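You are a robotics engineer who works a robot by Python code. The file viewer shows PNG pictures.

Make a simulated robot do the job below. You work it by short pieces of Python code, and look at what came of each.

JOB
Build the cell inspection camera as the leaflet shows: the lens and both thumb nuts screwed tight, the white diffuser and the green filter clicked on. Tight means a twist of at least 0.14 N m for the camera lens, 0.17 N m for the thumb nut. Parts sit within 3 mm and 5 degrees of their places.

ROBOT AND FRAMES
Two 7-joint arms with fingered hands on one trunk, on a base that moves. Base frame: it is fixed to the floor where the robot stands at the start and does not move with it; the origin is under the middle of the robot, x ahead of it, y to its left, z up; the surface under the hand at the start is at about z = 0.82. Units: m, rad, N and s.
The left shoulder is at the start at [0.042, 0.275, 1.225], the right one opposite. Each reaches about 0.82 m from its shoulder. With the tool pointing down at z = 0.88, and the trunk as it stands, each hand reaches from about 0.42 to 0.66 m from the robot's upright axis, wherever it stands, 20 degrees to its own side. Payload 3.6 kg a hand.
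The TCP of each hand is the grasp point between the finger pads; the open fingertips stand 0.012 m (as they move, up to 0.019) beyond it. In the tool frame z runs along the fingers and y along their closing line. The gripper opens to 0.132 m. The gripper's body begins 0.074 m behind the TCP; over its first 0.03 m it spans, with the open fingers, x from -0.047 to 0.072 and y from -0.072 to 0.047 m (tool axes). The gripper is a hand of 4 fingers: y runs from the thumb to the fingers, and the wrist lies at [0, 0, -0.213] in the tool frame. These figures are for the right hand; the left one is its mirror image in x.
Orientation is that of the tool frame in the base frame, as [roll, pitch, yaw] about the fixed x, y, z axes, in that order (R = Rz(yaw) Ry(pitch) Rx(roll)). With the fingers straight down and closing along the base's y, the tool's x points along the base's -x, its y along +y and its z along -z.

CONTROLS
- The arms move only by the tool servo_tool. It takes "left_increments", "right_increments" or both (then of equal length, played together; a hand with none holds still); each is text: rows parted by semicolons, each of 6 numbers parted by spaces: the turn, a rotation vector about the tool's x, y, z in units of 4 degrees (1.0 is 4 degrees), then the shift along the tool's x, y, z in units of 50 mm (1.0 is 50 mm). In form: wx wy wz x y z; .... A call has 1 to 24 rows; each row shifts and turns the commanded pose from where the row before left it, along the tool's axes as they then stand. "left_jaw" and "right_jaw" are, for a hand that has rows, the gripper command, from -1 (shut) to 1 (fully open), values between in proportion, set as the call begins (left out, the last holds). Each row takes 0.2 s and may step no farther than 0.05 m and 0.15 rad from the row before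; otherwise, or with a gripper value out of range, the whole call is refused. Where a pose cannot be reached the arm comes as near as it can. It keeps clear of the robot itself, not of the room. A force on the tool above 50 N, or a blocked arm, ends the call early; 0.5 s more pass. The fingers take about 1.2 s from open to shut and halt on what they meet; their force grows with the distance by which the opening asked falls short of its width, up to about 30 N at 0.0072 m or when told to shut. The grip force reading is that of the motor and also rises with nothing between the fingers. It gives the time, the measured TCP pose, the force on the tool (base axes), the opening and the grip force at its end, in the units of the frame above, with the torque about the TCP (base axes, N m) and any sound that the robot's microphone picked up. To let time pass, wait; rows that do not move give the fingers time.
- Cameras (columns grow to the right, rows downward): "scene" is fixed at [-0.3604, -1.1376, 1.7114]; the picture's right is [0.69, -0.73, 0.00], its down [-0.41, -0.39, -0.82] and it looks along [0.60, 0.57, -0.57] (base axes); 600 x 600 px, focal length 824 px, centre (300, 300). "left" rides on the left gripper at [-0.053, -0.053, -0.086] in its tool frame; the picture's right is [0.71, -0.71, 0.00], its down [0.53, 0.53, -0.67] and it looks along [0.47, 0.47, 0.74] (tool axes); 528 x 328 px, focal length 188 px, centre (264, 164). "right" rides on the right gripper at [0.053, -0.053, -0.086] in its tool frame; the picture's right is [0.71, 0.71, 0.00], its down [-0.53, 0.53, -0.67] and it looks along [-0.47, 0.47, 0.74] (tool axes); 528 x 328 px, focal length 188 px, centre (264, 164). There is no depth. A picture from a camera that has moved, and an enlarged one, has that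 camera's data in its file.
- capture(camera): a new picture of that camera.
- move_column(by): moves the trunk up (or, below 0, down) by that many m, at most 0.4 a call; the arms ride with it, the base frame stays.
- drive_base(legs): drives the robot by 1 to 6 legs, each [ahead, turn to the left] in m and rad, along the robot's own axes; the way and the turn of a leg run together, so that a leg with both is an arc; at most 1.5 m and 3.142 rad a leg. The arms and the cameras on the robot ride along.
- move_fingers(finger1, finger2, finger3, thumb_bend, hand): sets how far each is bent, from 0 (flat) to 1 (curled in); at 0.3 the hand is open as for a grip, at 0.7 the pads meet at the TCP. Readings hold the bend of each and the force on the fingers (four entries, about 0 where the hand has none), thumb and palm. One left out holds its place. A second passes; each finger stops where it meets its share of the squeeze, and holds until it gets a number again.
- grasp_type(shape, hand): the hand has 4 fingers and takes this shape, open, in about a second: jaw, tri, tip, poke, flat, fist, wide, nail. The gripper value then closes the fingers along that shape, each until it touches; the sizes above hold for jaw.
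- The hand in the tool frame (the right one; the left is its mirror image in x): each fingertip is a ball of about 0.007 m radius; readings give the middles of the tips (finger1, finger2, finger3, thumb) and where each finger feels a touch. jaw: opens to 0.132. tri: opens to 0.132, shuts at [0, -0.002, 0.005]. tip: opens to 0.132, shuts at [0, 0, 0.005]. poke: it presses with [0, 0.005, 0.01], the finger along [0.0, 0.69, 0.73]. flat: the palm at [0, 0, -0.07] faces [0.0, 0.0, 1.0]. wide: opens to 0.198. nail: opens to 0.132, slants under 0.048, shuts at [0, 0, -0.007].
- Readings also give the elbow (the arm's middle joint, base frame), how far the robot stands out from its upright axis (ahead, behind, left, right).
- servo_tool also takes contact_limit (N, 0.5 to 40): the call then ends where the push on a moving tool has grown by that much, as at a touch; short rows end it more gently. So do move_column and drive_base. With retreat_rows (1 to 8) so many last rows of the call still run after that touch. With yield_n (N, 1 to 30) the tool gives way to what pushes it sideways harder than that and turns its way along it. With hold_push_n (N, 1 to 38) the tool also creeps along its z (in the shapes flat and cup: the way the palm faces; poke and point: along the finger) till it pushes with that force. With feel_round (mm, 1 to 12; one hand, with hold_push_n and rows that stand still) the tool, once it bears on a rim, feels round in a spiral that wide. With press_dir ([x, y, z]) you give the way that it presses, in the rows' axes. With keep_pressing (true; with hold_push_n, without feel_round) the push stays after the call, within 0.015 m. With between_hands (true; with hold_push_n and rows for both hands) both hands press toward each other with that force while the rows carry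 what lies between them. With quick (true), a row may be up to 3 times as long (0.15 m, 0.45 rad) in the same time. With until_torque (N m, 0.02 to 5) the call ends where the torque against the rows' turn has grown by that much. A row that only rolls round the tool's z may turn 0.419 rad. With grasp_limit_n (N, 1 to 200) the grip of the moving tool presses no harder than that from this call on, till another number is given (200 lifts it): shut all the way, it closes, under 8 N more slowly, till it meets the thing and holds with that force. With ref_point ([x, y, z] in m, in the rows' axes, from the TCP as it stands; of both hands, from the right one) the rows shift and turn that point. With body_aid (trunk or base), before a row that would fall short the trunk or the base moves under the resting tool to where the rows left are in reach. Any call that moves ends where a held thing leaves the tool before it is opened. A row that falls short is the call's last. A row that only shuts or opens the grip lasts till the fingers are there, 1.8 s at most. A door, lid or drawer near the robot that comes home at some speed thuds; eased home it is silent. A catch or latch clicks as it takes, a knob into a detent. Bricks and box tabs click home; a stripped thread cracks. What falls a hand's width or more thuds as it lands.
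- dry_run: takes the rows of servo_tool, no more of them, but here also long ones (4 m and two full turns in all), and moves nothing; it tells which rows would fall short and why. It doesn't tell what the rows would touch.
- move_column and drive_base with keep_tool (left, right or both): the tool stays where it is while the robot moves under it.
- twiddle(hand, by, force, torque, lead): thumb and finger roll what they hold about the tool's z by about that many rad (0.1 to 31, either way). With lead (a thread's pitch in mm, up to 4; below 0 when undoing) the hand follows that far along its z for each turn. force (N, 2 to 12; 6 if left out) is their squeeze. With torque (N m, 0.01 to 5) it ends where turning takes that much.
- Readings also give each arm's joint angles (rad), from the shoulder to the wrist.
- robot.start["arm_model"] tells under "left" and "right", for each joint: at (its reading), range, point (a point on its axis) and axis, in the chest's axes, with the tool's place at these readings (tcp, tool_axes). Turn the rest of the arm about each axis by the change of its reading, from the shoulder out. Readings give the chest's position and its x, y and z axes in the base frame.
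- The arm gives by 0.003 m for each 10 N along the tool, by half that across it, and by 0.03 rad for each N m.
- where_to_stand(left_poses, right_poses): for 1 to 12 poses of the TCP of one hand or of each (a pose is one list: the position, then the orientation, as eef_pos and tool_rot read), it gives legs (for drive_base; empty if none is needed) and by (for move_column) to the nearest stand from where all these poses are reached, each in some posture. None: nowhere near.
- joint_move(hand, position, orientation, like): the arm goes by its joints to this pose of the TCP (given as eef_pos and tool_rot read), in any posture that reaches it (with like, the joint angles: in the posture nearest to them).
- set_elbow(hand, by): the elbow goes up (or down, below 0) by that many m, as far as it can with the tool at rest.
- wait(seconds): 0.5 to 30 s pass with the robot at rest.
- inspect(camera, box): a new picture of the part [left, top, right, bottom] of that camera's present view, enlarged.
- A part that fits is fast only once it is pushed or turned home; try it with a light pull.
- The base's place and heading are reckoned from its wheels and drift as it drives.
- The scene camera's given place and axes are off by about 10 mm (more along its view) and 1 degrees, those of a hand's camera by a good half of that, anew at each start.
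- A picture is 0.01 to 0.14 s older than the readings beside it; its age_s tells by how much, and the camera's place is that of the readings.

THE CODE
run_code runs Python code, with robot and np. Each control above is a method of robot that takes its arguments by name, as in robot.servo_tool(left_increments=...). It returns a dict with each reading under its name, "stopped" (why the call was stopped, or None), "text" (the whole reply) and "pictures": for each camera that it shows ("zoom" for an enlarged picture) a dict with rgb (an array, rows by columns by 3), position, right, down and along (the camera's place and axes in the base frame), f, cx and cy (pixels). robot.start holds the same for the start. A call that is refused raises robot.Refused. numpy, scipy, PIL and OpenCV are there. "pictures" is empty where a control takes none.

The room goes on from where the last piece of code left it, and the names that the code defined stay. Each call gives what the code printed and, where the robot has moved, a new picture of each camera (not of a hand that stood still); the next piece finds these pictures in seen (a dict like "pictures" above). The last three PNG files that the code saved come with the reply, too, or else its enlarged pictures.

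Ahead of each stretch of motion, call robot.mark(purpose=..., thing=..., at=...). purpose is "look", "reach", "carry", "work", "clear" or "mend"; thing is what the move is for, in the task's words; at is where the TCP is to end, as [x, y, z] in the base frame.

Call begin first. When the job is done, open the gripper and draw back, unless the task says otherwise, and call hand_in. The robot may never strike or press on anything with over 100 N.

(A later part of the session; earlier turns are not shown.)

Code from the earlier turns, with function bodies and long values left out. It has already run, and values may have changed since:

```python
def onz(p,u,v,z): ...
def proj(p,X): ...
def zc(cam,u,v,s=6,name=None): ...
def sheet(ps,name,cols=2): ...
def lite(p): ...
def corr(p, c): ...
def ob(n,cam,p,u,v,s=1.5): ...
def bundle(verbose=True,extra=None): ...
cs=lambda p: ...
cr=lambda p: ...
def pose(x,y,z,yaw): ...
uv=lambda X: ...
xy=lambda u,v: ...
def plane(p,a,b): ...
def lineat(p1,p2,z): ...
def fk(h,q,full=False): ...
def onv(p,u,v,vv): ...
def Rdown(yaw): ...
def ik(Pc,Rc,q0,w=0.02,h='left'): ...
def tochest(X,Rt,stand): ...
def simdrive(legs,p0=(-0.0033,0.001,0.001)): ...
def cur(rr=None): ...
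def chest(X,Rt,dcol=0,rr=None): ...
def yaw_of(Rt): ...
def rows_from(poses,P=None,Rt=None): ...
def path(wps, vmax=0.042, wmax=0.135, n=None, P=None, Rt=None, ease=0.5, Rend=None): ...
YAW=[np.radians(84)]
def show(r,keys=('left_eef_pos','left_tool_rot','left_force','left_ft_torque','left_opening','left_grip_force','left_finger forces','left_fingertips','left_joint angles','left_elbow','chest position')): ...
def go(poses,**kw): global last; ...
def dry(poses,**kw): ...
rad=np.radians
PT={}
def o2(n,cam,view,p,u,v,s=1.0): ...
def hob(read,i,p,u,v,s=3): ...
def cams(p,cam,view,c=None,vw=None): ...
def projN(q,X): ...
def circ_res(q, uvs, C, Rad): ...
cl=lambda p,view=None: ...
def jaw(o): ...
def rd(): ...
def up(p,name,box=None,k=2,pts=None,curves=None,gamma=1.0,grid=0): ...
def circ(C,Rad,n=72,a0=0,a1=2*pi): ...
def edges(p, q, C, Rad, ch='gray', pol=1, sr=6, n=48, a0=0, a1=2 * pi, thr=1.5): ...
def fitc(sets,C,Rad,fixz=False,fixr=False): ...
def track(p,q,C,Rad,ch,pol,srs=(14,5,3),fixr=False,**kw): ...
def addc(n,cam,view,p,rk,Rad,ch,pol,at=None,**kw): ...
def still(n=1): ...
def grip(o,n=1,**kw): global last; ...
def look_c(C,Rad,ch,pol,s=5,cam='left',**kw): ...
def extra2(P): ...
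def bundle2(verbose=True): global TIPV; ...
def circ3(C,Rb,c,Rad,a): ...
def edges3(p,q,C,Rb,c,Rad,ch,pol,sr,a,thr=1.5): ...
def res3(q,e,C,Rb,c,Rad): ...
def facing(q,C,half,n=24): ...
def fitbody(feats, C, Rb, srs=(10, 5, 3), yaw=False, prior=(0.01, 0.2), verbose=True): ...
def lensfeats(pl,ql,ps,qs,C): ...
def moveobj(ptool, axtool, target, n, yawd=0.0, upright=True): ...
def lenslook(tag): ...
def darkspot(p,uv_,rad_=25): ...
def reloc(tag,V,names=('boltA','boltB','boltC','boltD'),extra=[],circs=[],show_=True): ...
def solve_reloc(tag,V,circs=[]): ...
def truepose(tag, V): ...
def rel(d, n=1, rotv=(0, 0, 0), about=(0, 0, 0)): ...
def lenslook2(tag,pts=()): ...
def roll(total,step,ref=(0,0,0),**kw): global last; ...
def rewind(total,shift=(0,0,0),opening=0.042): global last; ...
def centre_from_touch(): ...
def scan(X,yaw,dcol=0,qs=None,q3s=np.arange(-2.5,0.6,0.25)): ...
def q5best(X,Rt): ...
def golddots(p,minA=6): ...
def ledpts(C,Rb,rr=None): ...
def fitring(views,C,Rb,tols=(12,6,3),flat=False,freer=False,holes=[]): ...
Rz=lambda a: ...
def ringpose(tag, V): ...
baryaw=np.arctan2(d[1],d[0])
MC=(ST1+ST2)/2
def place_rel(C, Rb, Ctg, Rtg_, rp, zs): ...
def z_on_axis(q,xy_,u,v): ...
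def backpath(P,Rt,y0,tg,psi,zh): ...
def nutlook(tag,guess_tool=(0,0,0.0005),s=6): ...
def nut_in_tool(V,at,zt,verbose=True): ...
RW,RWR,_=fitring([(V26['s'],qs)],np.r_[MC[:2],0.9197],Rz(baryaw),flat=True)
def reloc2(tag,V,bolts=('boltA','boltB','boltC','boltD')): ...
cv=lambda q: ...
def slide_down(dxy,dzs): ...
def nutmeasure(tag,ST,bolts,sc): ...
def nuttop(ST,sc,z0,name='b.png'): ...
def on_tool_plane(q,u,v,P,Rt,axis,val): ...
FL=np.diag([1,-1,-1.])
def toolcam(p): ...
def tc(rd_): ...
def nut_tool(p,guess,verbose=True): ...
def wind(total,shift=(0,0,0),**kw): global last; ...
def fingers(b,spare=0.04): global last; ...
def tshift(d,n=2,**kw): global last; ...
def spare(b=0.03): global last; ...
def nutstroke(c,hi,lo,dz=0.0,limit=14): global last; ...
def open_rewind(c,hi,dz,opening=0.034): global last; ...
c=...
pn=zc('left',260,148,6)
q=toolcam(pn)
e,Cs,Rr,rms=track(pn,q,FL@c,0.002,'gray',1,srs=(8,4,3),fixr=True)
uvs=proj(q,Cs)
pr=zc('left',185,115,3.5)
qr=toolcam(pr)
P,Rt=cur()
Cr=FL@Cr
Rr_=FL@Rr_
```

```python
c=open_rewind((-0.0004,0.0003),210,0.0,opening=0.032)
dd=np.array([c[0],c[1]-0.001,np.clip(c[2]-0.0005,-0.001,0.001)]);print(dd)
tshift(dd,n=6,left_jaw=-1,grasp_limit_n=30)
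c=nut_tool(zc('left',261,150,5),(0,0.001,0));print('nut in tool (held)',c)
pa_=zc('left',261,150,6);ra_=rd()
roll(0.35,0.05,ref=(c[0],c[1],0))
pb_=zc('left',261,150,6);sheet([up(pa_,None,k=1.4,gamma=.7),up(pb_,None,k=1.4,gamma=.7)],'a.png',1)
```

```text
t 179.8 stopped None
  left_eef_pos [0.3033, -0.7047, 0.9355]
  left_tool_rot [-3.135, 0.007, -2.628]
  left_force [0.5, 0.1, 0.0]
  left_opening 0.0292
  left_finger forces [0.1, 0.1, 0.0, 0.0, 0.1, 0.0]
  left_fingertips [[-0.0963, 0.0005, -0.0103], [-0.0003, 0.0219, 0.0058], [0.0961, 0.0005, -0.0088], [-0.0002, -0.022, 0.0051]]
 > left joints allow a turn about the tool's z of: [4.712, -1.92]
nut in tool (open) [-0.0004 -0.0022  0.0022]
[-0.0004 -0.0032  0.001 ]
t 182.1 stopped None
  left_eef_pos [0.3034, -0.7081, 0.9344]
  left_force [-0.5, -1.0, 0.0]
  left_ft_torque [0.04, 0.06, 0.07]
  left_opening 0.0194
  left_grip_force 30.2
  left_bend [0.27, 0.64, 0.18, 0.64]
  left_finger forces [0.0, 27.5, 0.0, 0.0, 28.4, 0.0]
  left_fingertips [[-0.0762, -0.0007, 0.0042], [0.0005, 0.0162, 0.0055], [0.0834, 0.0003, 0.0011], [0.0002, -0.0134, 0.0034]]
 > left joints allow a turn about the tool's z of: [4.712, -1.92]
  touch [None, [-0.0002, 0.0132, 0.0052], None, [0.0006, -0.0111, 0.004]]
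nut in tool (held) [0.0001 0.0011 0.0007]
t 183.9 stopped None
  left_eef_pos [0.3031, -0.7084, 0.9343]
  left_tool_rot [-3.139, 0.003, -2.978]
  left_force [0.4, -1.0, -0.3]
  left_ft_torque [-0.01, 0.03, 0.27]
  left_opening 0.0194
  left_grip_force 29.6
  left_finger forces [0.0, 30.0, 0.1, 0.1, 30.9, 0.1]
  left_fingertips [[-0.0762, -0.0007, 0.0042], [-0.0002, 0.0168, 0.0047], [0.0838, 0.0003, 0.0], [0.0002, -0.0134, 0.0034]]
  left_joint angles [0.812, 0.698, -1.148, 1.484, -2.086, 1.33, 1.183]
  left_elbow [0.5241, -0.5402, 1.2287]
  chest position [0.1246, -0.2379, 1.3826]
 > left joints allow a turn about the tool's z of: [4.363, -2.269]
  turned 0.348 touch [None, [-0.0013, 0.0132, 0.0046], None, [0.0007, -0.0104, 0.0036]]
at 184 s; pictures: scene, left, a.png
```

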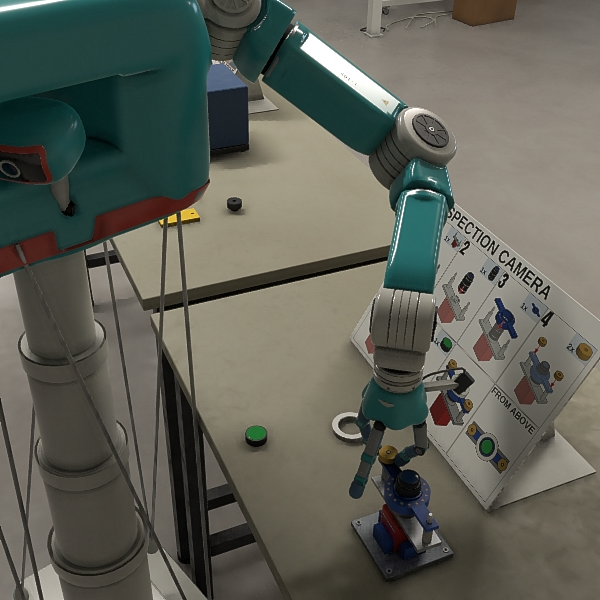

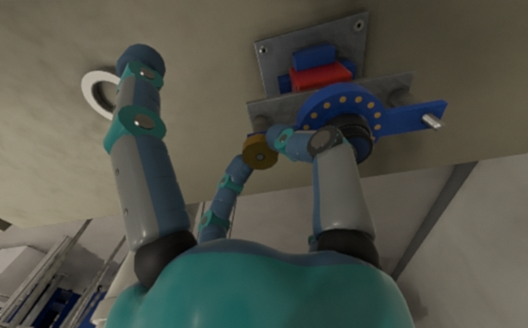

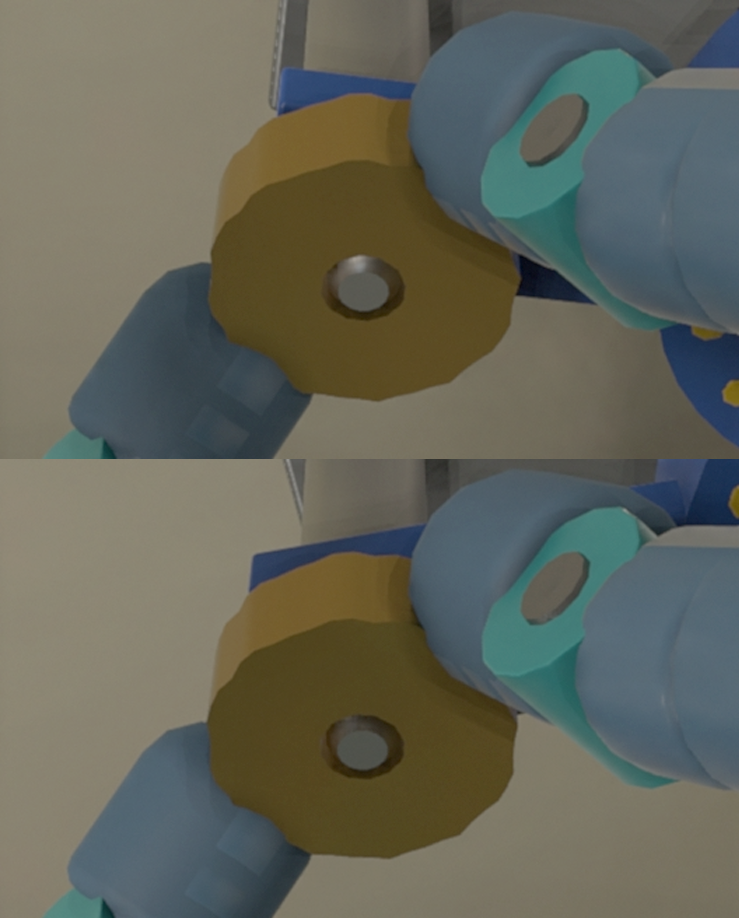

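```python
N2=np.array([0.894,-0.391,0.834])
P,Rt=cur();print(np.degrees(YAW[0]))
ph=[(P,Rt)]+path([(P[0]+0.001,P[1]+0.003,0.96,YAW[0]+rad(1)),(*xy(0.205,0.45),0.975,rad(200)),(*xy(0.262,0.22),0.955,rad(215)),(*xy(0.345,0.08),0.945,rad(220)),(*xy(0.47,0.045),0.955,rad(220)),(N2[0],N2[1],0.958,rad(220))],vmax=0.045,ease=0.4);dry(ph[:24]);print(len(ph))
for p_,R_ in ph: print(uv(p_),round(p_[2],3),round(np.degrees(yaw_of(R_))))
```

```text
190.0034221846847
Traceback (most recent call last):
  File "code87", line 4, in <module>
    ph=[(P,Rt)]+path([(P[0]+0.001,P[1]+0.003,0.96,YAW[0]+rad(1)),(*xy(0.205,0.45),0.975,rad(200)),(*xy(0.262,0.22),0.955,rad(215)),(*xy(0.345,0.08),0.945,rad(220)),(*xy(0.47,0.045),0.955,rad(220)),(N2[0],N2[1],0.958,rad(220))],vmax=0.045,ease=0.4);dry(ph[:24]);print(len(ph))
                                                                   ~~^^^^^^^^^^^^
  File "code10", line 11, in <lambda>
    xy=lambda u,v:O+u*U+v*V
                        ~^~
TypeError: unsupported operand type(s) for *: 'float' and 'dict'
at 184 s; pictures: none, as the robot has not moved
```

```python
_U=np.array([0.9187,-0.3949]);_V=np.array([-0.3949,-0.9187]);_O=np.array([0.3616,-0.1219])
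uv=lambda X:np.array([(np.array(X[:2])-_O)@_U,(np.array(X[:2])-_O)@_V])
xy=lambda u,v:_O+u*_U+v*_V
P,Rt=cur()
ph=[(P,Rt)]+path([(P[0]+0.001,P[1]+0.003,0.96,YAW[0]+rad(1)),(*xy(0.205,0.45),0.975,rad(200)),(*xy(0.262,0.22),0.955,rad(215)),(*xy(0.345,0.08),0.945,rad(220)),(*xy(0.47,0.045),0.955,rad(220)),(N2[0],N2[1],0.958,rad(220))],vmax=0.045,ease=0.4);dry(ph[:24]);print(len(ph))
for p_,R_ in ph: print(uv(p_),round(p_[2],3),round(np.degrees(yaw_of(R_))))
```

```text
22 rows: every row is in reach
left fingertips at the last pose, as now bent (base frame): [[0.955, -0.344, 0.955], [0.886, -0.38, 0.954], [0.832, -0.446, 0.959], [0.906, -0.404, 0.955]]
22
[0.1779 0.5619] 0.934 -171
[0.1779 0.5573] 0.964 -169
[0.1824 0.5375] 0.979 -166
[0.191  0.5045] 0.982 -164
[0.2016 0.4634] 0.977 -161
[0.212  0.4211] 0.971 -158
[0.2214 0.3805] 0.966 -155
[0.2302 0.3411] 0.963 -152
[0.2392 0.3023] 0.96 -150
[0.2492 0.2629] 0.958 -147
[0.2615 0.2216] 0.955 -145
[0.2771 0.1778] 0.951 -143
[0.2973 0.1355] 0.947 -142
[0.3232 0.0994] 0.945 -140
[0.3552 0.0735] 0.945 -140
[0.392  0.0581] 0.948 -140
[0.4304 0.0498] 0.952 -140
[0.4676 0.0452] 0.955 -140
[0.5023 0.0423] 0.957 -140
[0.5347 0.0401] 0.958 -140
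[0.5654 0.0384] 0.958 -140
[0.5954 0.037 ] 0.958 -140
at 184 s; pictures: scene
```

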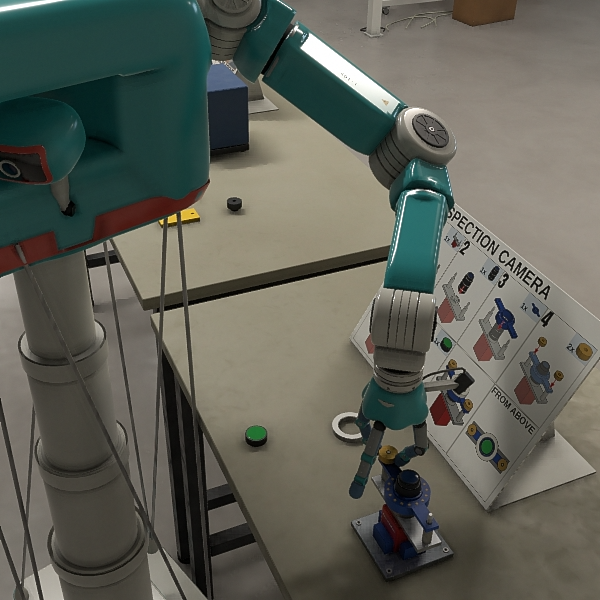

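```python
robot.mark(purpose="reach",thing="thumb nut",at=[0.894,-0.391,0.835])
go(ph,left_jaw=jaw(0.042))
p=robot.capture(camera='left')['pictures']['left'];print(proj(cl(p),N2))
pn=zc('left',*proj(cl(p),N2),4);up(pn,'a.png',k=2,gamma=.8,grid=50,pts=[proj(cl(pn),N2)]);
```

```text
t 191.8 stopped None
  left_eef_pos [0.8961, -0.3917, 0.9589]
  left_tool_rot [-3.135, 0.0, -2.445]
  left_force [-1.0, -0.5, -0.9]
  left_ft_torque [-0.02, -0.02, -0.01]
  left_opening 0.0426
  left_grip_force 0.0
  left_finger forces [0.0, 0.1, 0.1, 0.1, 0.0, 0.1]
  left_fingertips [[-0.0962, -0.0003, -0.0086], [0.0005, 0.0265, 0.0049], [0.092, -0.0006, -0.0061], [0.0003, -0.0279, 0.0057]]
  left_joint angles [-0.431, 1.6, -0.712, 1.059, -0.724, 0.702, -0.264]
  left_elbow [0.7168, -0.2871, 1.3757]
  chest position [0.124, -0.2366, 1.3841]
 > left joints allow a turn about the tool's z of: [2.793, -3.491]
  err [ 0.0021 -0.0007  0.0009] rows 22
[262.2848  91.5107]
at 192 s; pictures: scene, left, a.png
```

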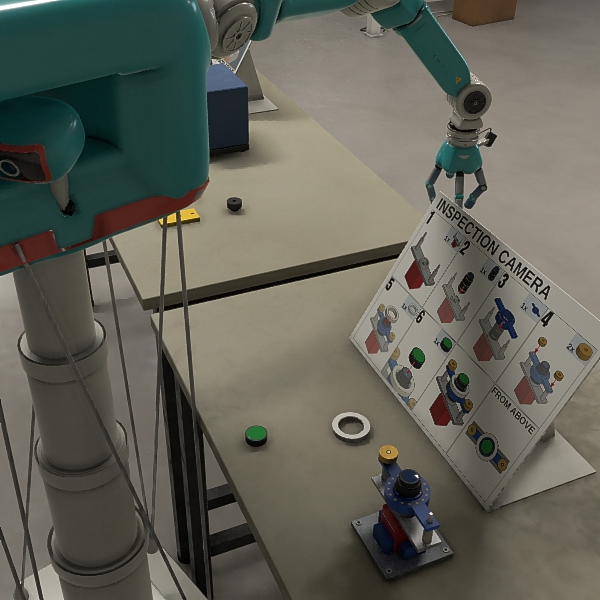

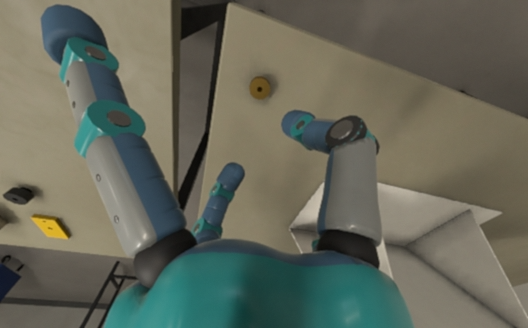

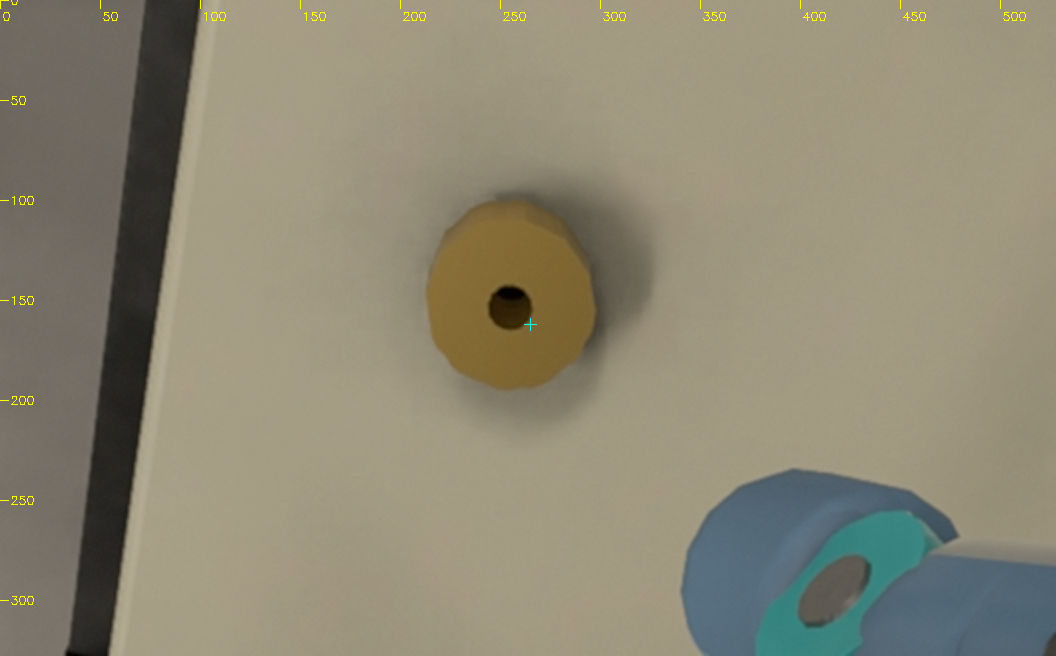

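```python
N2=onz(cl(pn),255,153.5,0.834);print(N2)
last=robot.move_column(by=-0.085);show(last)
P,Rt=cur();g=Rt.T@(N2-P);p=robot.capture(camera='left')['pictures']['left']
pn=zc('left',*proj(cl(p),N2),6);c=nut_tool(pn,g);print('guess',g,'nut in tool',c,'room',P+Rt@c)
q=toolcam(pn);up(pn,'a.png',k=2,gamma=.7,curves=[projN(q,circ(FL@c,0.00328)),projN(q,circ(FL@c,0.01225))]);
```

```text
[ 0.8967 -0.3883  0.834 ]
t 193.4 stopped None
  left_eef_pos [0.8973, -0.3916, 0.8758]
  left_tool_rot [-3.135, 0.002, -2.445]
  left_force [0.3, 0.7, -0.5]
  left_ft_torque [-0.02, 0.0, -0.01]
  left_opening 0.0426
  left_grip_force 0.1
  left_finger forces [0.0, 0.1, 0.0, 0.0, 0.0, 0.1]
  left_fingertips [[-0.0962, -0.0003, -0.0086], [0.0005, 0.0265, 0.0049], [0.092, -0.0006, -0.0061], [0.0003, -0.0279, 0.0057]]
  left_joint angles [-0.417, 1.607, -0.731, 1.054, -0.705, 0.703, -0.276]
  left_elbow [0.7184, -0.2915, 1.2915]
  chest position [0.1246, -0.2377, 1.2984]
guess [-0.0016  0.0032  0.0418] nut in tool [0.0001 0.0051 0.0427] room [ 0.8942 -0.3879  0.8331]
at 193 s; pictures: scene, right, left, a.png
```

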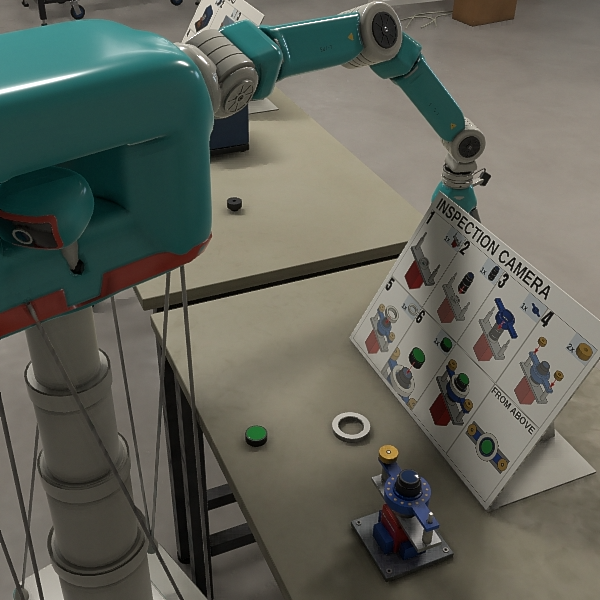

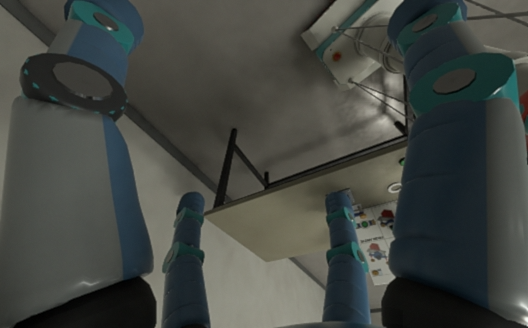

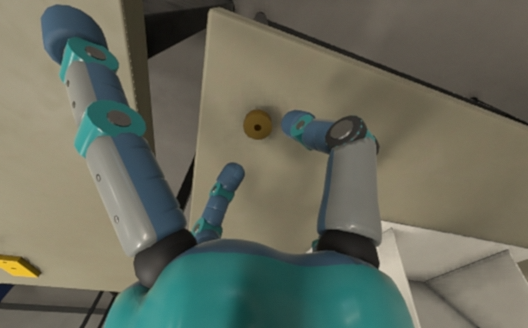

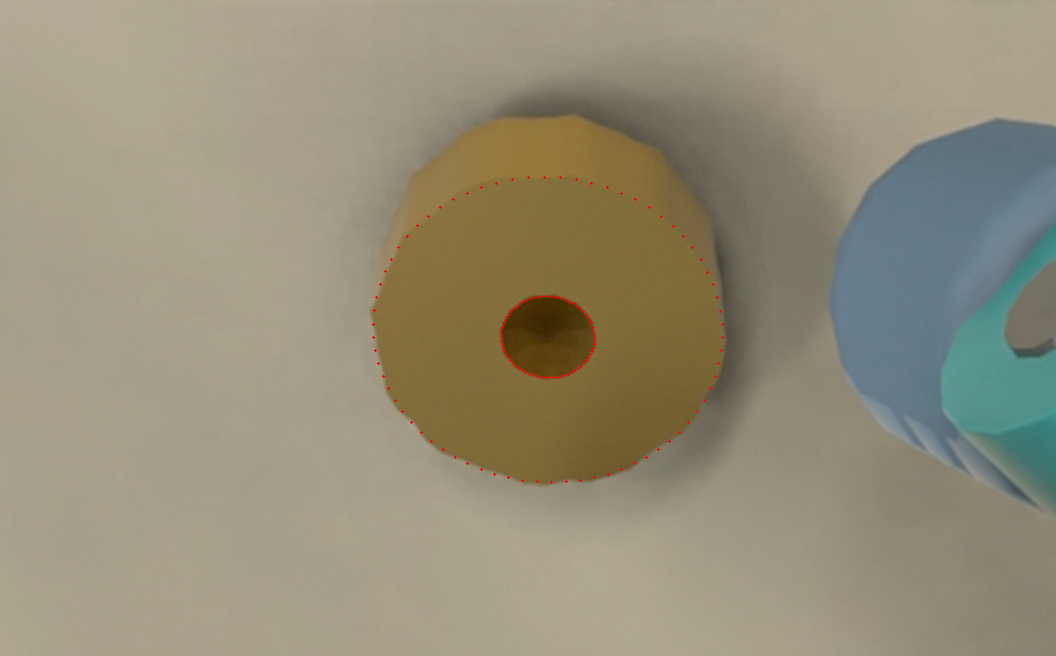

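```python
P,Rt=cur();Rn=Rdown(yaw_of(Rt));tgt=P+Rt@c-Rn@np.array([0,0.001,0.0016])
go([(np.r_[P[:2]+(tgt[:2]-P[:2])*min(1,k/2),P[2]+(tgt[2]-P[2])*t],Rn) for k,t in zip(range(1,5),(0.25,0.6,0.88,1))],left_jaw=jaw(0.036))
c=nut_tool(zc('left',261,150,5),(0,0.001,0.0015));print('nut in tool',c)
if np.hypot(c[0],c[1]-0.001)<0.004 and -0.001<c[2]<0.004:
    tshift((c[0],c[1]-0.001,np.clip(c[2]-0.0008,-0.001,0.002)),n=5,left_jaw=-1,grasp_limit_n=14)
    pn=zc('left',261,150,5);c=nut_tool(pn,(0,0.001,0.001));print('nut in tool (held)',c)
    q=toolcam(pn);up(pn,'a.png',k=2,gamma=.7,curves=[projN(q,circ(FL@c,0.00328)),projN(q,circ(FL@c,0.01225))]);
```

```text
t 194.6 stopped None
  left_eef_pos [0.8948, -0.3903, 0.833]
  left_tool_rot [3.14, 0.0, -2.446]
  left_force [-0.5, 0.1, -0.2]
  left_ft_torque [0.03, 0.04, -0.02]
  left_opening 0.0359
  left_grip_force 0.1
  left_finger forces [0.0, 0.0, 0.1, 0.0, 0.0, 0.0]
  left_fingertips [[-0.0932, -0.0008, -0.0064], [0.0009, 0.024, 0.0052], [0.0958, -0.0008, -0.0092], [-0.0003, -0.0238, 0.0051]]
  left_joint angles [-0.307, 1.471, -0.78, 0.925, -0.796, 0.724, -0.279]
  left_elbow [0.7169, -0.2922, 1.25]
  chest position [0.1246, -0.2378, 1.2983]
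 > left joints allow a turn about the tool's z of: [2.793, -4.014]
  err [-0.     -0.0016 -0.0017] rows 4
nut in tool [-0.0002  0.0001  0.0002]
t 196.1 stopped None
  left_eef_pos [0.8954, -0.3889, 0.8335]
  left_force [0.0, -0.4, -0.6]
  left_ft_torque [0.0, 0.01, -0.05]
  left_opening 0.0224
  left_grip_force 14.2
  left_bend [0.16, 0.65, 0.12, 0.63]
  left_finger forces [0.1, 11.9, 0.1, 0.0, 12.0, 0.0]
  left_fingertips [[-0.0857, -0.0002, -0.0006], [-0.0002, 0.0164, 0.0041], [0.0903, -0.0002, -0.0047], [-0.0007, -0.0171, 0.0043]]
 > left joints allow a turn about the tool's z of: [2.793, -4.014]
  touch [None, [-0.0007, 0.0119, 0.0035], None, [0.0002, -0.0128, 0.0036]]
nut in tool (held) [-0.0005 -0.0007 -0.0006]
at 196 s; pictures: scene, left, a.png
```

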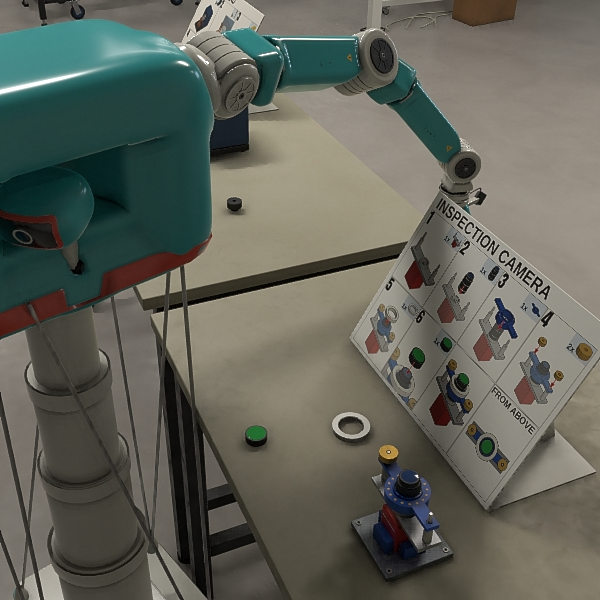

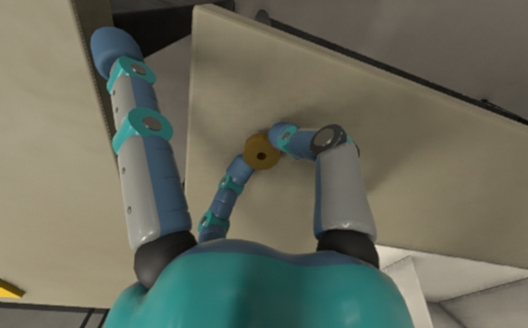

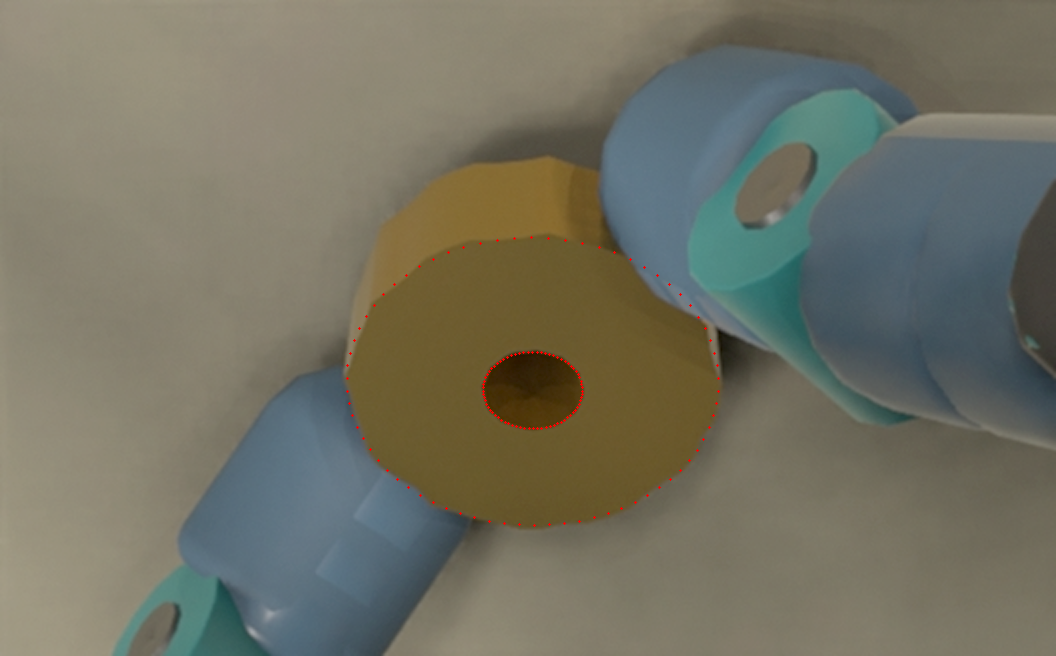

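```python
sp=zc('scene',410,490,6);qs=cs(sp)
RW,RWR,_=fitring([(sp,qs)],np.r_[MC[:2],0.9193],Rz(baryaw+0.02),flat=True,tols=(14,8,4))
L=ledpts(RW,RWR)
for i in range(16): PT['led%d'%i]=L[i]
e,Cn,Rr,rms=track(sp,qs,RW+RWR@np.array([-0.055,0,0.0131]),0.002,'gray',1,srs=(8,3,2));print(Cn,Rr,rms,len(e));ST2=Cn.copy()
e1,Cn,Rr,rms=track(sp,qs,RW+RWR@np.array([0.055,0,0.0131]),0.002,'gray',1,srs=(5,3,2));print(Cn,Rr,rms,len(e1));ST1=Cn.copy()
up(sp,'a.png',k=1.6,gamma=.8,curves=[e,e1],pts=list(projN(qs,L)))
NUTT=np.array([c[0],c[1],c[2]]);psi=rad(275);tg=ST2[:2]-(Rdown(psi)@NUTT)[:2]
robot.mark(purpose="carry",thing="thumb nut",at=[float(tg[0]),float(tg[1]),0.937])
last=robot.move_column(by=0.055);show(last)
P,Rt=cur();y0=YAW[0]
pb=path([(*xy(0.46,0.047),0.90,y0),(*xy(0.335,0.085),0.912,y0+rad(4)),(*xy(0.27,0.20),0.93,y0+rad(14)),(*xy(0.235,0.38),0.965,y0+rad(35)),(*xy(0.195,0.58),0.978,psi-rad(3)),(tg[0],tg[1],0.957,psi)],vmax=0.045,ease=0.4);dry(pb[:24]);print(len(pb))
for p_,R_ in pb: print(uv(p_),round(p_[2],3),round(np.degrees(yaw_of(R_))))
```

```text
ring C [ 0.2823 -0.7568  0.9193] yaw 66.09 axis [-0. -0.  1.] r 0.02431 n [12] rms px 0.1
[ 0.2609 -0.8068  0.9324] 0.001996041636648965 0.1480244429200216 48
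[ 0.3055 -0.7064  0.9324] 0.002014555798066397 0.10545113950053457 48
t 197.3 stopped None
  left_eef_pos [0.8953, -0.3903, 0.8875]
  left_tool_rot [3.14, 0.0, -2.446]
  left_force [-0.4, 0.4, 0.0]
  left_ft_torque [0.05, 0.0, 0.02]
  left_opening 0.0224
  left_grip_force 14.5
  left_finger forces [0.0, 12.1, 0.0, 0.0, 12.0, 0.1]
  left_fingertips [[-0.0846, 0.0001, -0.0001], [-0.0002, 0.0164, 0.0041], [0.0755, 0.0009, 0.0043], [-0.0007, -0.0171, 0.0043]]
  left_joint angles [-0.3, 1.471, -0.791, 0.922, -0.792, 0.726, -0.279]
  left_elbow [0.7129, -0.2904, 1.3067]
  chest position [0.1247, -0.238, 1.3527]
23 rows: every row is in reach
left fingertips at the last pose, as now bent (base frame): [[0.252, -0.721, 0.959], [0.244, -0.808, 0.955], [0.266, -0.882, 0.955], [0.277, -0.805, 0.955]]
23
[0.5661 0.0378] 0.89 -140
[0.5352 0.04  ] 0.893 -140
[0.5029 0.0427] 0.896 -140
[0.4684 0.0461] 0.899 -140
[0.4313 0.0507] 0.902 -140
[0.3927 0.0583] 0.906 -139
[0.3554 0.0721] 0.909 -137
[0.323  0.0958] 0.914 -135
[0.2977 0.1305] 0.919 -132
[0.2788 0.1729] 0.926 -129
[0.265 0.218] 0.933 -124
[0.2547 0.2628] 0.942 -119
[0.2468 0.3069] 0.951 -114
[0.2399 0.3501] 0.959 -109
[0.2328 0.3925] 0.967 -104
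[0.2251 0.4336] 0.974 -99
[0.2172 0.473 ] 0.979 -95
[0.2094 0.5104] 0.981 -92
[0.202  0.5457] 0.981 -90
[0.1952 0.5788] 0.978 -88
[0.189  0.6102] 0.972 -87
[0.1832 0.6403] 0.965 -86
[0.1776 0.6698] 0.957 -85
at 197 s; pictures: scene, right, left, a.png
```

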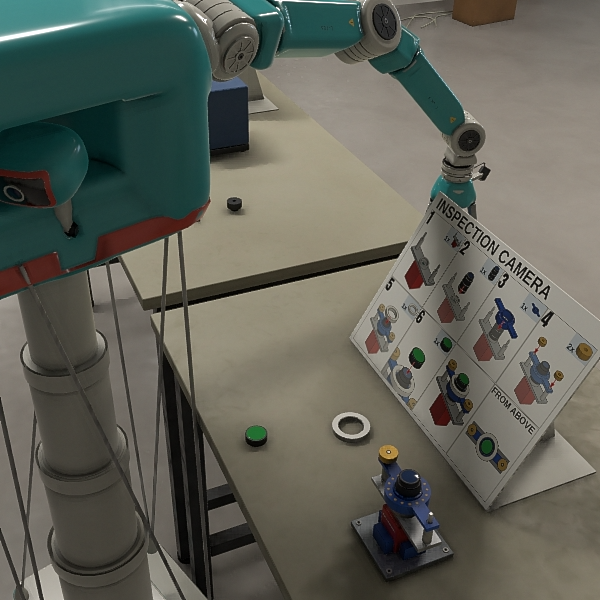

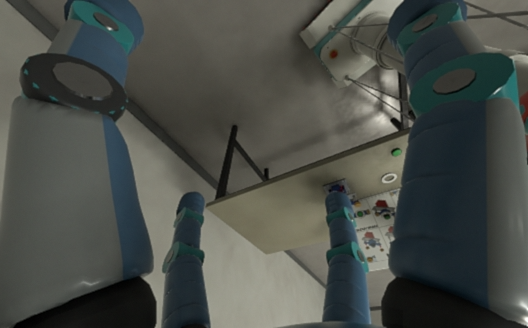

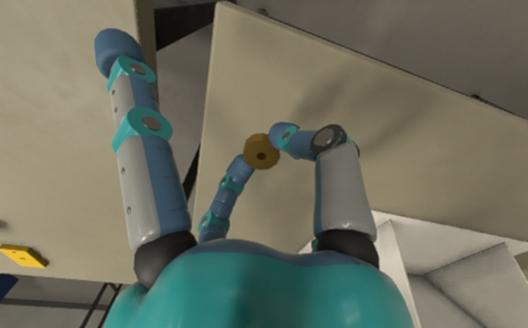

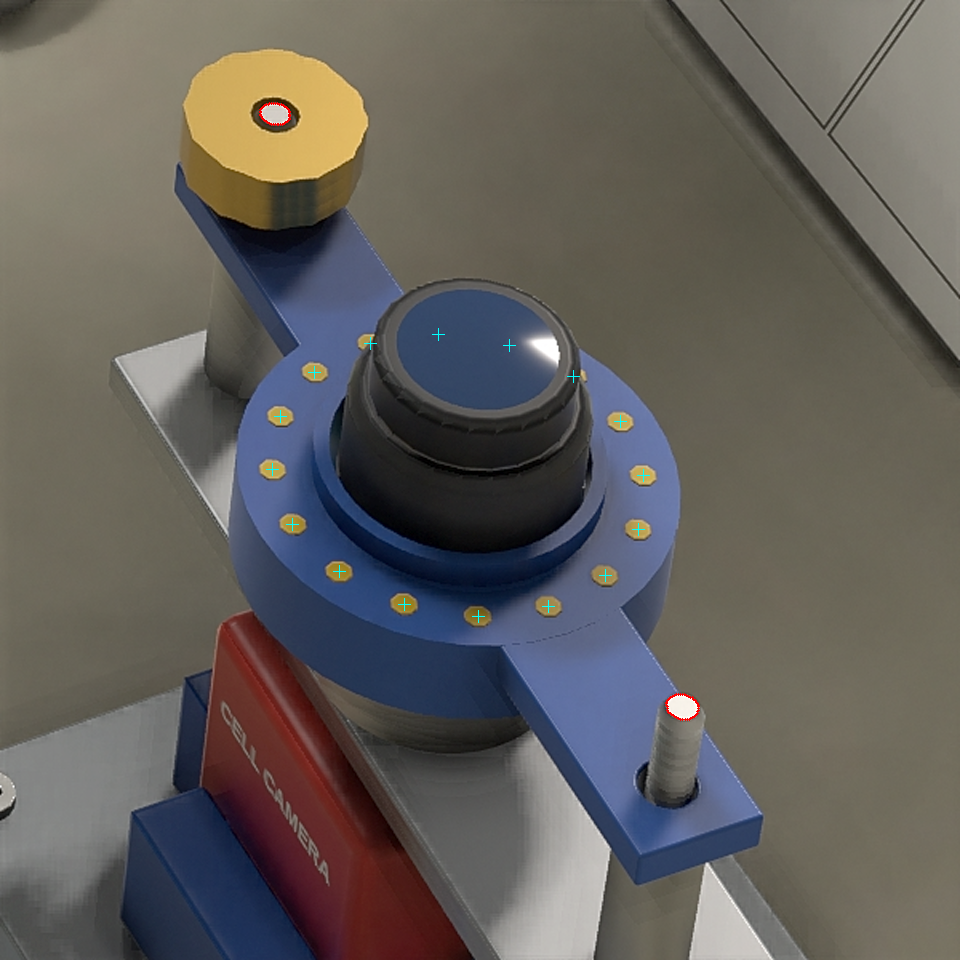

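```python
go(pb);print(last['left_touch'])
def truepose(tag,V_):
    # tool pose from the relocated hand camera and its fixed mount
    p=V_['l'];b=cl(p,tag);t=toolcam(p)
    Rb_=np.stack([b['right'],b['down'],b['along']],1);Rt_=FL@np.stack([t['right'],t['down'],t['along']],1)
    Rw=Rb_@Rt_.T;return b['position']-Rw@(FL@t['position']),Rw
NUTT=nut_tool(zc('left',261,150,5),NUTT);print('nut in tool',NUTT)
V30,C,Rb,o=nutmeasure('V30',ST2,('boltA','boltC'),(430,505))
```

```text
t 203.4 stopped None
  left_eef_pos [0.2604, -0.8083, 0.9594]
  left_tool_rot [3.139, -0.001, -1.488]
  left_force [-0.3, -0.3, -1.1]
  left_ft_torque [-0.01, 0.04, -0.02]
  left_opening 0.0221
  left_grip_force 13.7
  left_finger forces [0.0, 11.7, 0.0, 0.0, 11.7, 0.0]
  left_fingertips [[-0.0846, 0.0001, -0.0001], [-0.0002, 0.0164, 0.0041], [0.0755, 0.0009, 0.0043], [0.0011, -0.0158, 0.0041]]
  left_joint angles [0.942, 0.387, -0.789, 0.986, -2.227, 1.524, 2.346]
  left_elbow [0.426, -0.5734, 1.2051]
  chest position [0.1246, -0.238, 1.353]
 > left joints allow a turn about the tool's z of: [5.411, -0.698]
  err [ 0.0001 -0.0009  0.0024] rows 23
[None, [-0.0002, 0.012, 0.0039], None, [-0.0004, -0.0115, 0.0035]]
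nut in tool [-0.0003 -0.0002  0.0001]
V30 view corr [-0.03 -0.52 -0.28 -0.29 -0.01  0.05] ['boltC'] [-0. -0.] []
V30 view corr [-5.24 -1.41 -0.83 -0.01 -1.13 -0.5 ] ['boltC', 'led2', 'led3', 'led4', 'led5', 'led10', 'led11', 'led12', 'led13'] [-0.2  0.5 -0.5  0.2 -0.2  0.2  0.3 -0.1  0.2 -0.4  0.2 -0.1  0.2 -0.1  0.  -0.  -0.1 -0.1] []
V30 view corr [-5.24 -1.41 -0.83 -0.01 -1.13 -0.5 ] ['boltC', 'led2', 'led3', 'led4', 'led5', 'led10', 'led11', 'led12', 'led13'] [-0.2  0.5 -0.5  0.2 -0.2  0.2  0.3 -0.1  0.2 -0.4  0.2 -0.1  0.2 -0.1  0.  -0.  -0.1 -0.1] []
C [ 0.2609 -0.8071  0.9576] axis [0.0078 0.0118 0.9999] tilt deg 0.81 sd [ 0.03  0.03  0.04 10.03  9.94  0.1 ] [(48, 0.23), (48, 0.26), (22, 0.75), (15, 0.48), (17, 0.98), (13, 0.51)]
bottom off mm [-0.08 -0.44 11.21] in tool [-0.0001  0.0001  0.0006] true TCP [ 0.261  -0.8072  0.9582]
at 203 s; pictures: scene, left, a.png, b.png
```

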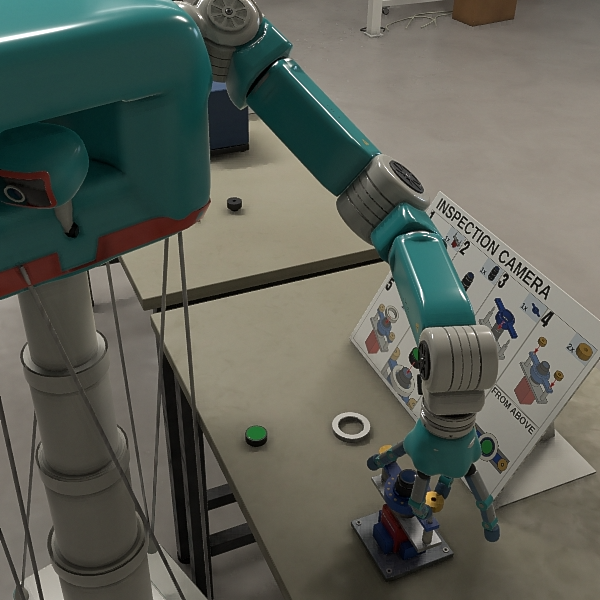

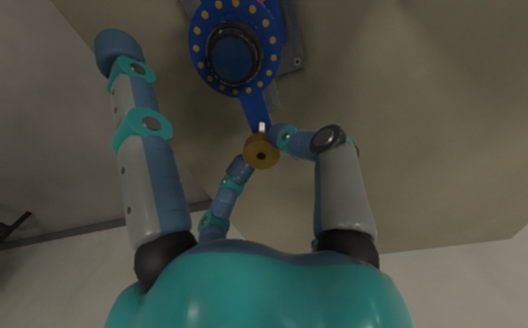

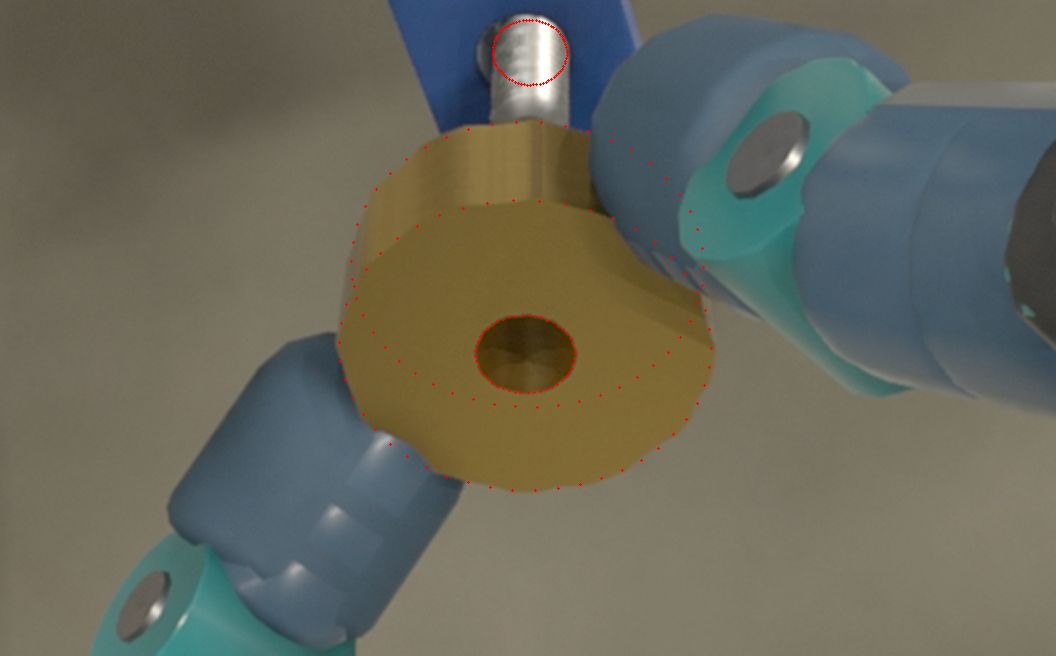

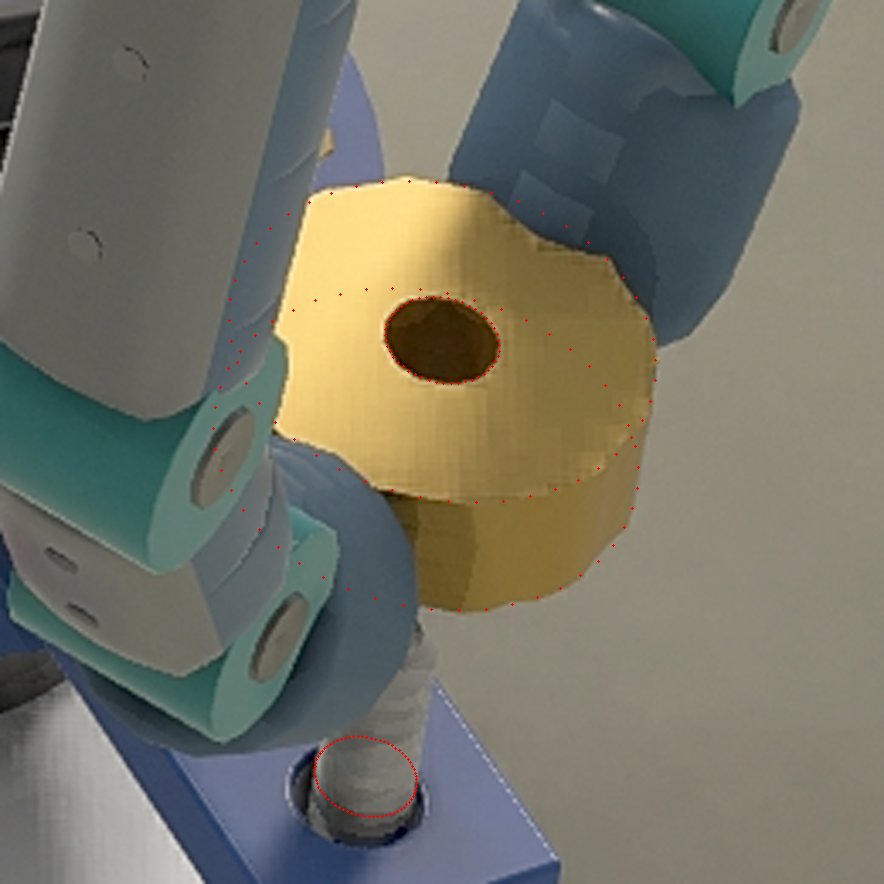

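```python
go(slide_down(-o,[-0.004,-0.0095]),contact_limit=2.5)
V31,C,Rb,o=nutmeasure('V31',ST2,('boltA','boltC'),(430,505))
if not last['stopped'] and np.linalg.norm(o[:2])<0.0015:
    robot.mark(purpose="work",thing="thumb nut",at=[0.261,-0.807,0.933])
    go(slide_down(-o,-np.arange(1,10)*0.0015),contact_limit=2.5)
    V32,C,Rb,o=nutmeasure('V32',ST2,('boltA','boltC'),(430,505))
```

```text
t 204.7 stopped None
  left_eef_pos [0.2603, -0.8055, 0.9501]
  left_tool_rot [3.139, -0.001, -1.488]
  left_force [0.0, -0.5, -0.4]
  left_ft_torque [0.02, 0.01, -0.02]
  left_opening 0.0221
  left_grip_force 14.0
  left_finger forces [0.0, 11.8, 0.0, 0.0, 11.7, 0.0]
  left_fingertips [[-0.0846, 0.0001, -0.0001], [-0.0002, 0.0164, 0.0041], [0.0755, 0.0009, 0.0043], [0.0011, -0.0158, 0.0041]]
  left_joint angles [0.932, 0.379, -0.796, 0.97, -2.234, 1.503, 2.342]
  left_elbow [0.4228, -0.5706, 1.2006]
  chest position [0.1241, -0.2383, 1.353]
 > left joints allow a turn about the tool's z of: [5.411, -0.698]
  err [-0.0002  0.0024  0.0002] rows 2
V31 view corr [-0.17 -1.19 -0.56 -0.75  0.03  0.13] ['boltC'] [-0.1  0. ] []
V31 view corr [-7.64 -2.93 -2.01 -0.06 -1.89  0.16] ['boltC', 'led2', 'led3', 'led4', 'led5', 'led10', 'led11', 'led12', 'led13'] [-0.5  0.5 -0.5  0.5 -0.   0.3  0.2 -0.1  0.5 -0.8 -0.   0.   0.1  0.2  0.1  0.4  0.  -2.7] []
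V31 view corr [-7.64 -2.93 -2.01 -0.06 -1.89  0.16] ['boltC', 'led2', 'led3', 'led4', 'led5', 'led10', 'led11', 'led12', 'led13'] [-0.5  0.5 -0.5  0.5 -0.   0.3  0.2 -0.1  0.5 -0.8 -0.   0.   0.1  0.2  0.1  0.4  0.  -2.7] []
C [ 0.2605 -0.8059  0.9484] axis [0.0101 0.0127 0.9999] tilt deg 0.93 sd [ 0.03  0.03  0.03 10.85  9.9   0.1 ] [(48, 0.26), (48, 0.25), (22, 0.74), (15, 0.49), (17, 0.76), (11, 0.5)]
bottom off mm [-0.55  0.8   2.02] in tool [-0.      0.0001  0.0006] true TCP [ 0.2606 -0.8059  0.949 ]
t 206.8 stopped None
  left_eef_pos [0.2601, -0.8068, 0.937]
  left_tool_rot [3.135, -0.002, -1.493]
  left_force [1.4, -0.6, 0.9]
  left_ft_torque [-0.02, 0.03, 0.01]
  left_opening 0.0202
  left_grip_force 13.7
  left_finger forces [0.0, 12.2, 0.1, 0.1, 12.8, 0.0]
  left_fingertips [[-0.0846, 0.0001, -0.0001], [0.0, 0.0156, 0.0056], [0.0755, 0.0009, 0.0043], [-0.0001, -0.0146, 0.0039]]
  left_joint angles [0.929, 0.363, -0.803, 0.93, -2.239, 1.468, 2.323]
  left_elbow [0.4203, -0.5673, 1.1969]
  chest position [0.1241, -0.238, 1.353]
 > left joints allow a turn about the tool's z of: [5.411, -0.698]
  err [-0.0007 -0.0005  0.0004] rows 9
V32 view corr [ 0.53 -0.17 -0.19 -0.12 -0.27 -0.11] ['boltC'] [-0. -0.] []
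V32 view corr [-9.12 -2.18 -3.77  0.58 -1.86 -1.37] ['boltC', 'led2', 'led3', 'led4', 'led5', 'led10', 'led11', 'led12'] [-0.4  0.6 -0.7  0.3 -0.2  0.1  0.3 -0.4  0.4  0.1  0.2 -0.5  0.1 -0.1  0.2 -0. ] []
V32 view corr [-9.12 -2.18 -3.77  0.58 -1.86 -1.37] ['boltC', 'led2', 'led3', 'led4', 'led5', 'led10', 'led11', 'led12'] [-0.4  0.6 -0.7  0.3 -0.2  0.1  0.3 -0.4  0.4  0.1  0.2 -0.5  0.1 -0.1  0.2 -0. ] []
C [ 0.2609 -0.8069  0.936 ] axis [0.0123 0.0035 0.9999] tilt deg 0.73 sd [0.04 0.04 0.04 9.97 9.87 0.1 ] [(48, 0.28), (48, 0.98), (23, 0.87), (15, 0.37), (17, 0.79), (12, 0.49)]
bottom off mm [ -0.2   -0.07 -10.36] in tool [0.0003 0.0007 0.0009] true TCP [ 0.2615 -0.8065  0.9369]
at 207 s; pictures: scene, left, a.png, b.png
```

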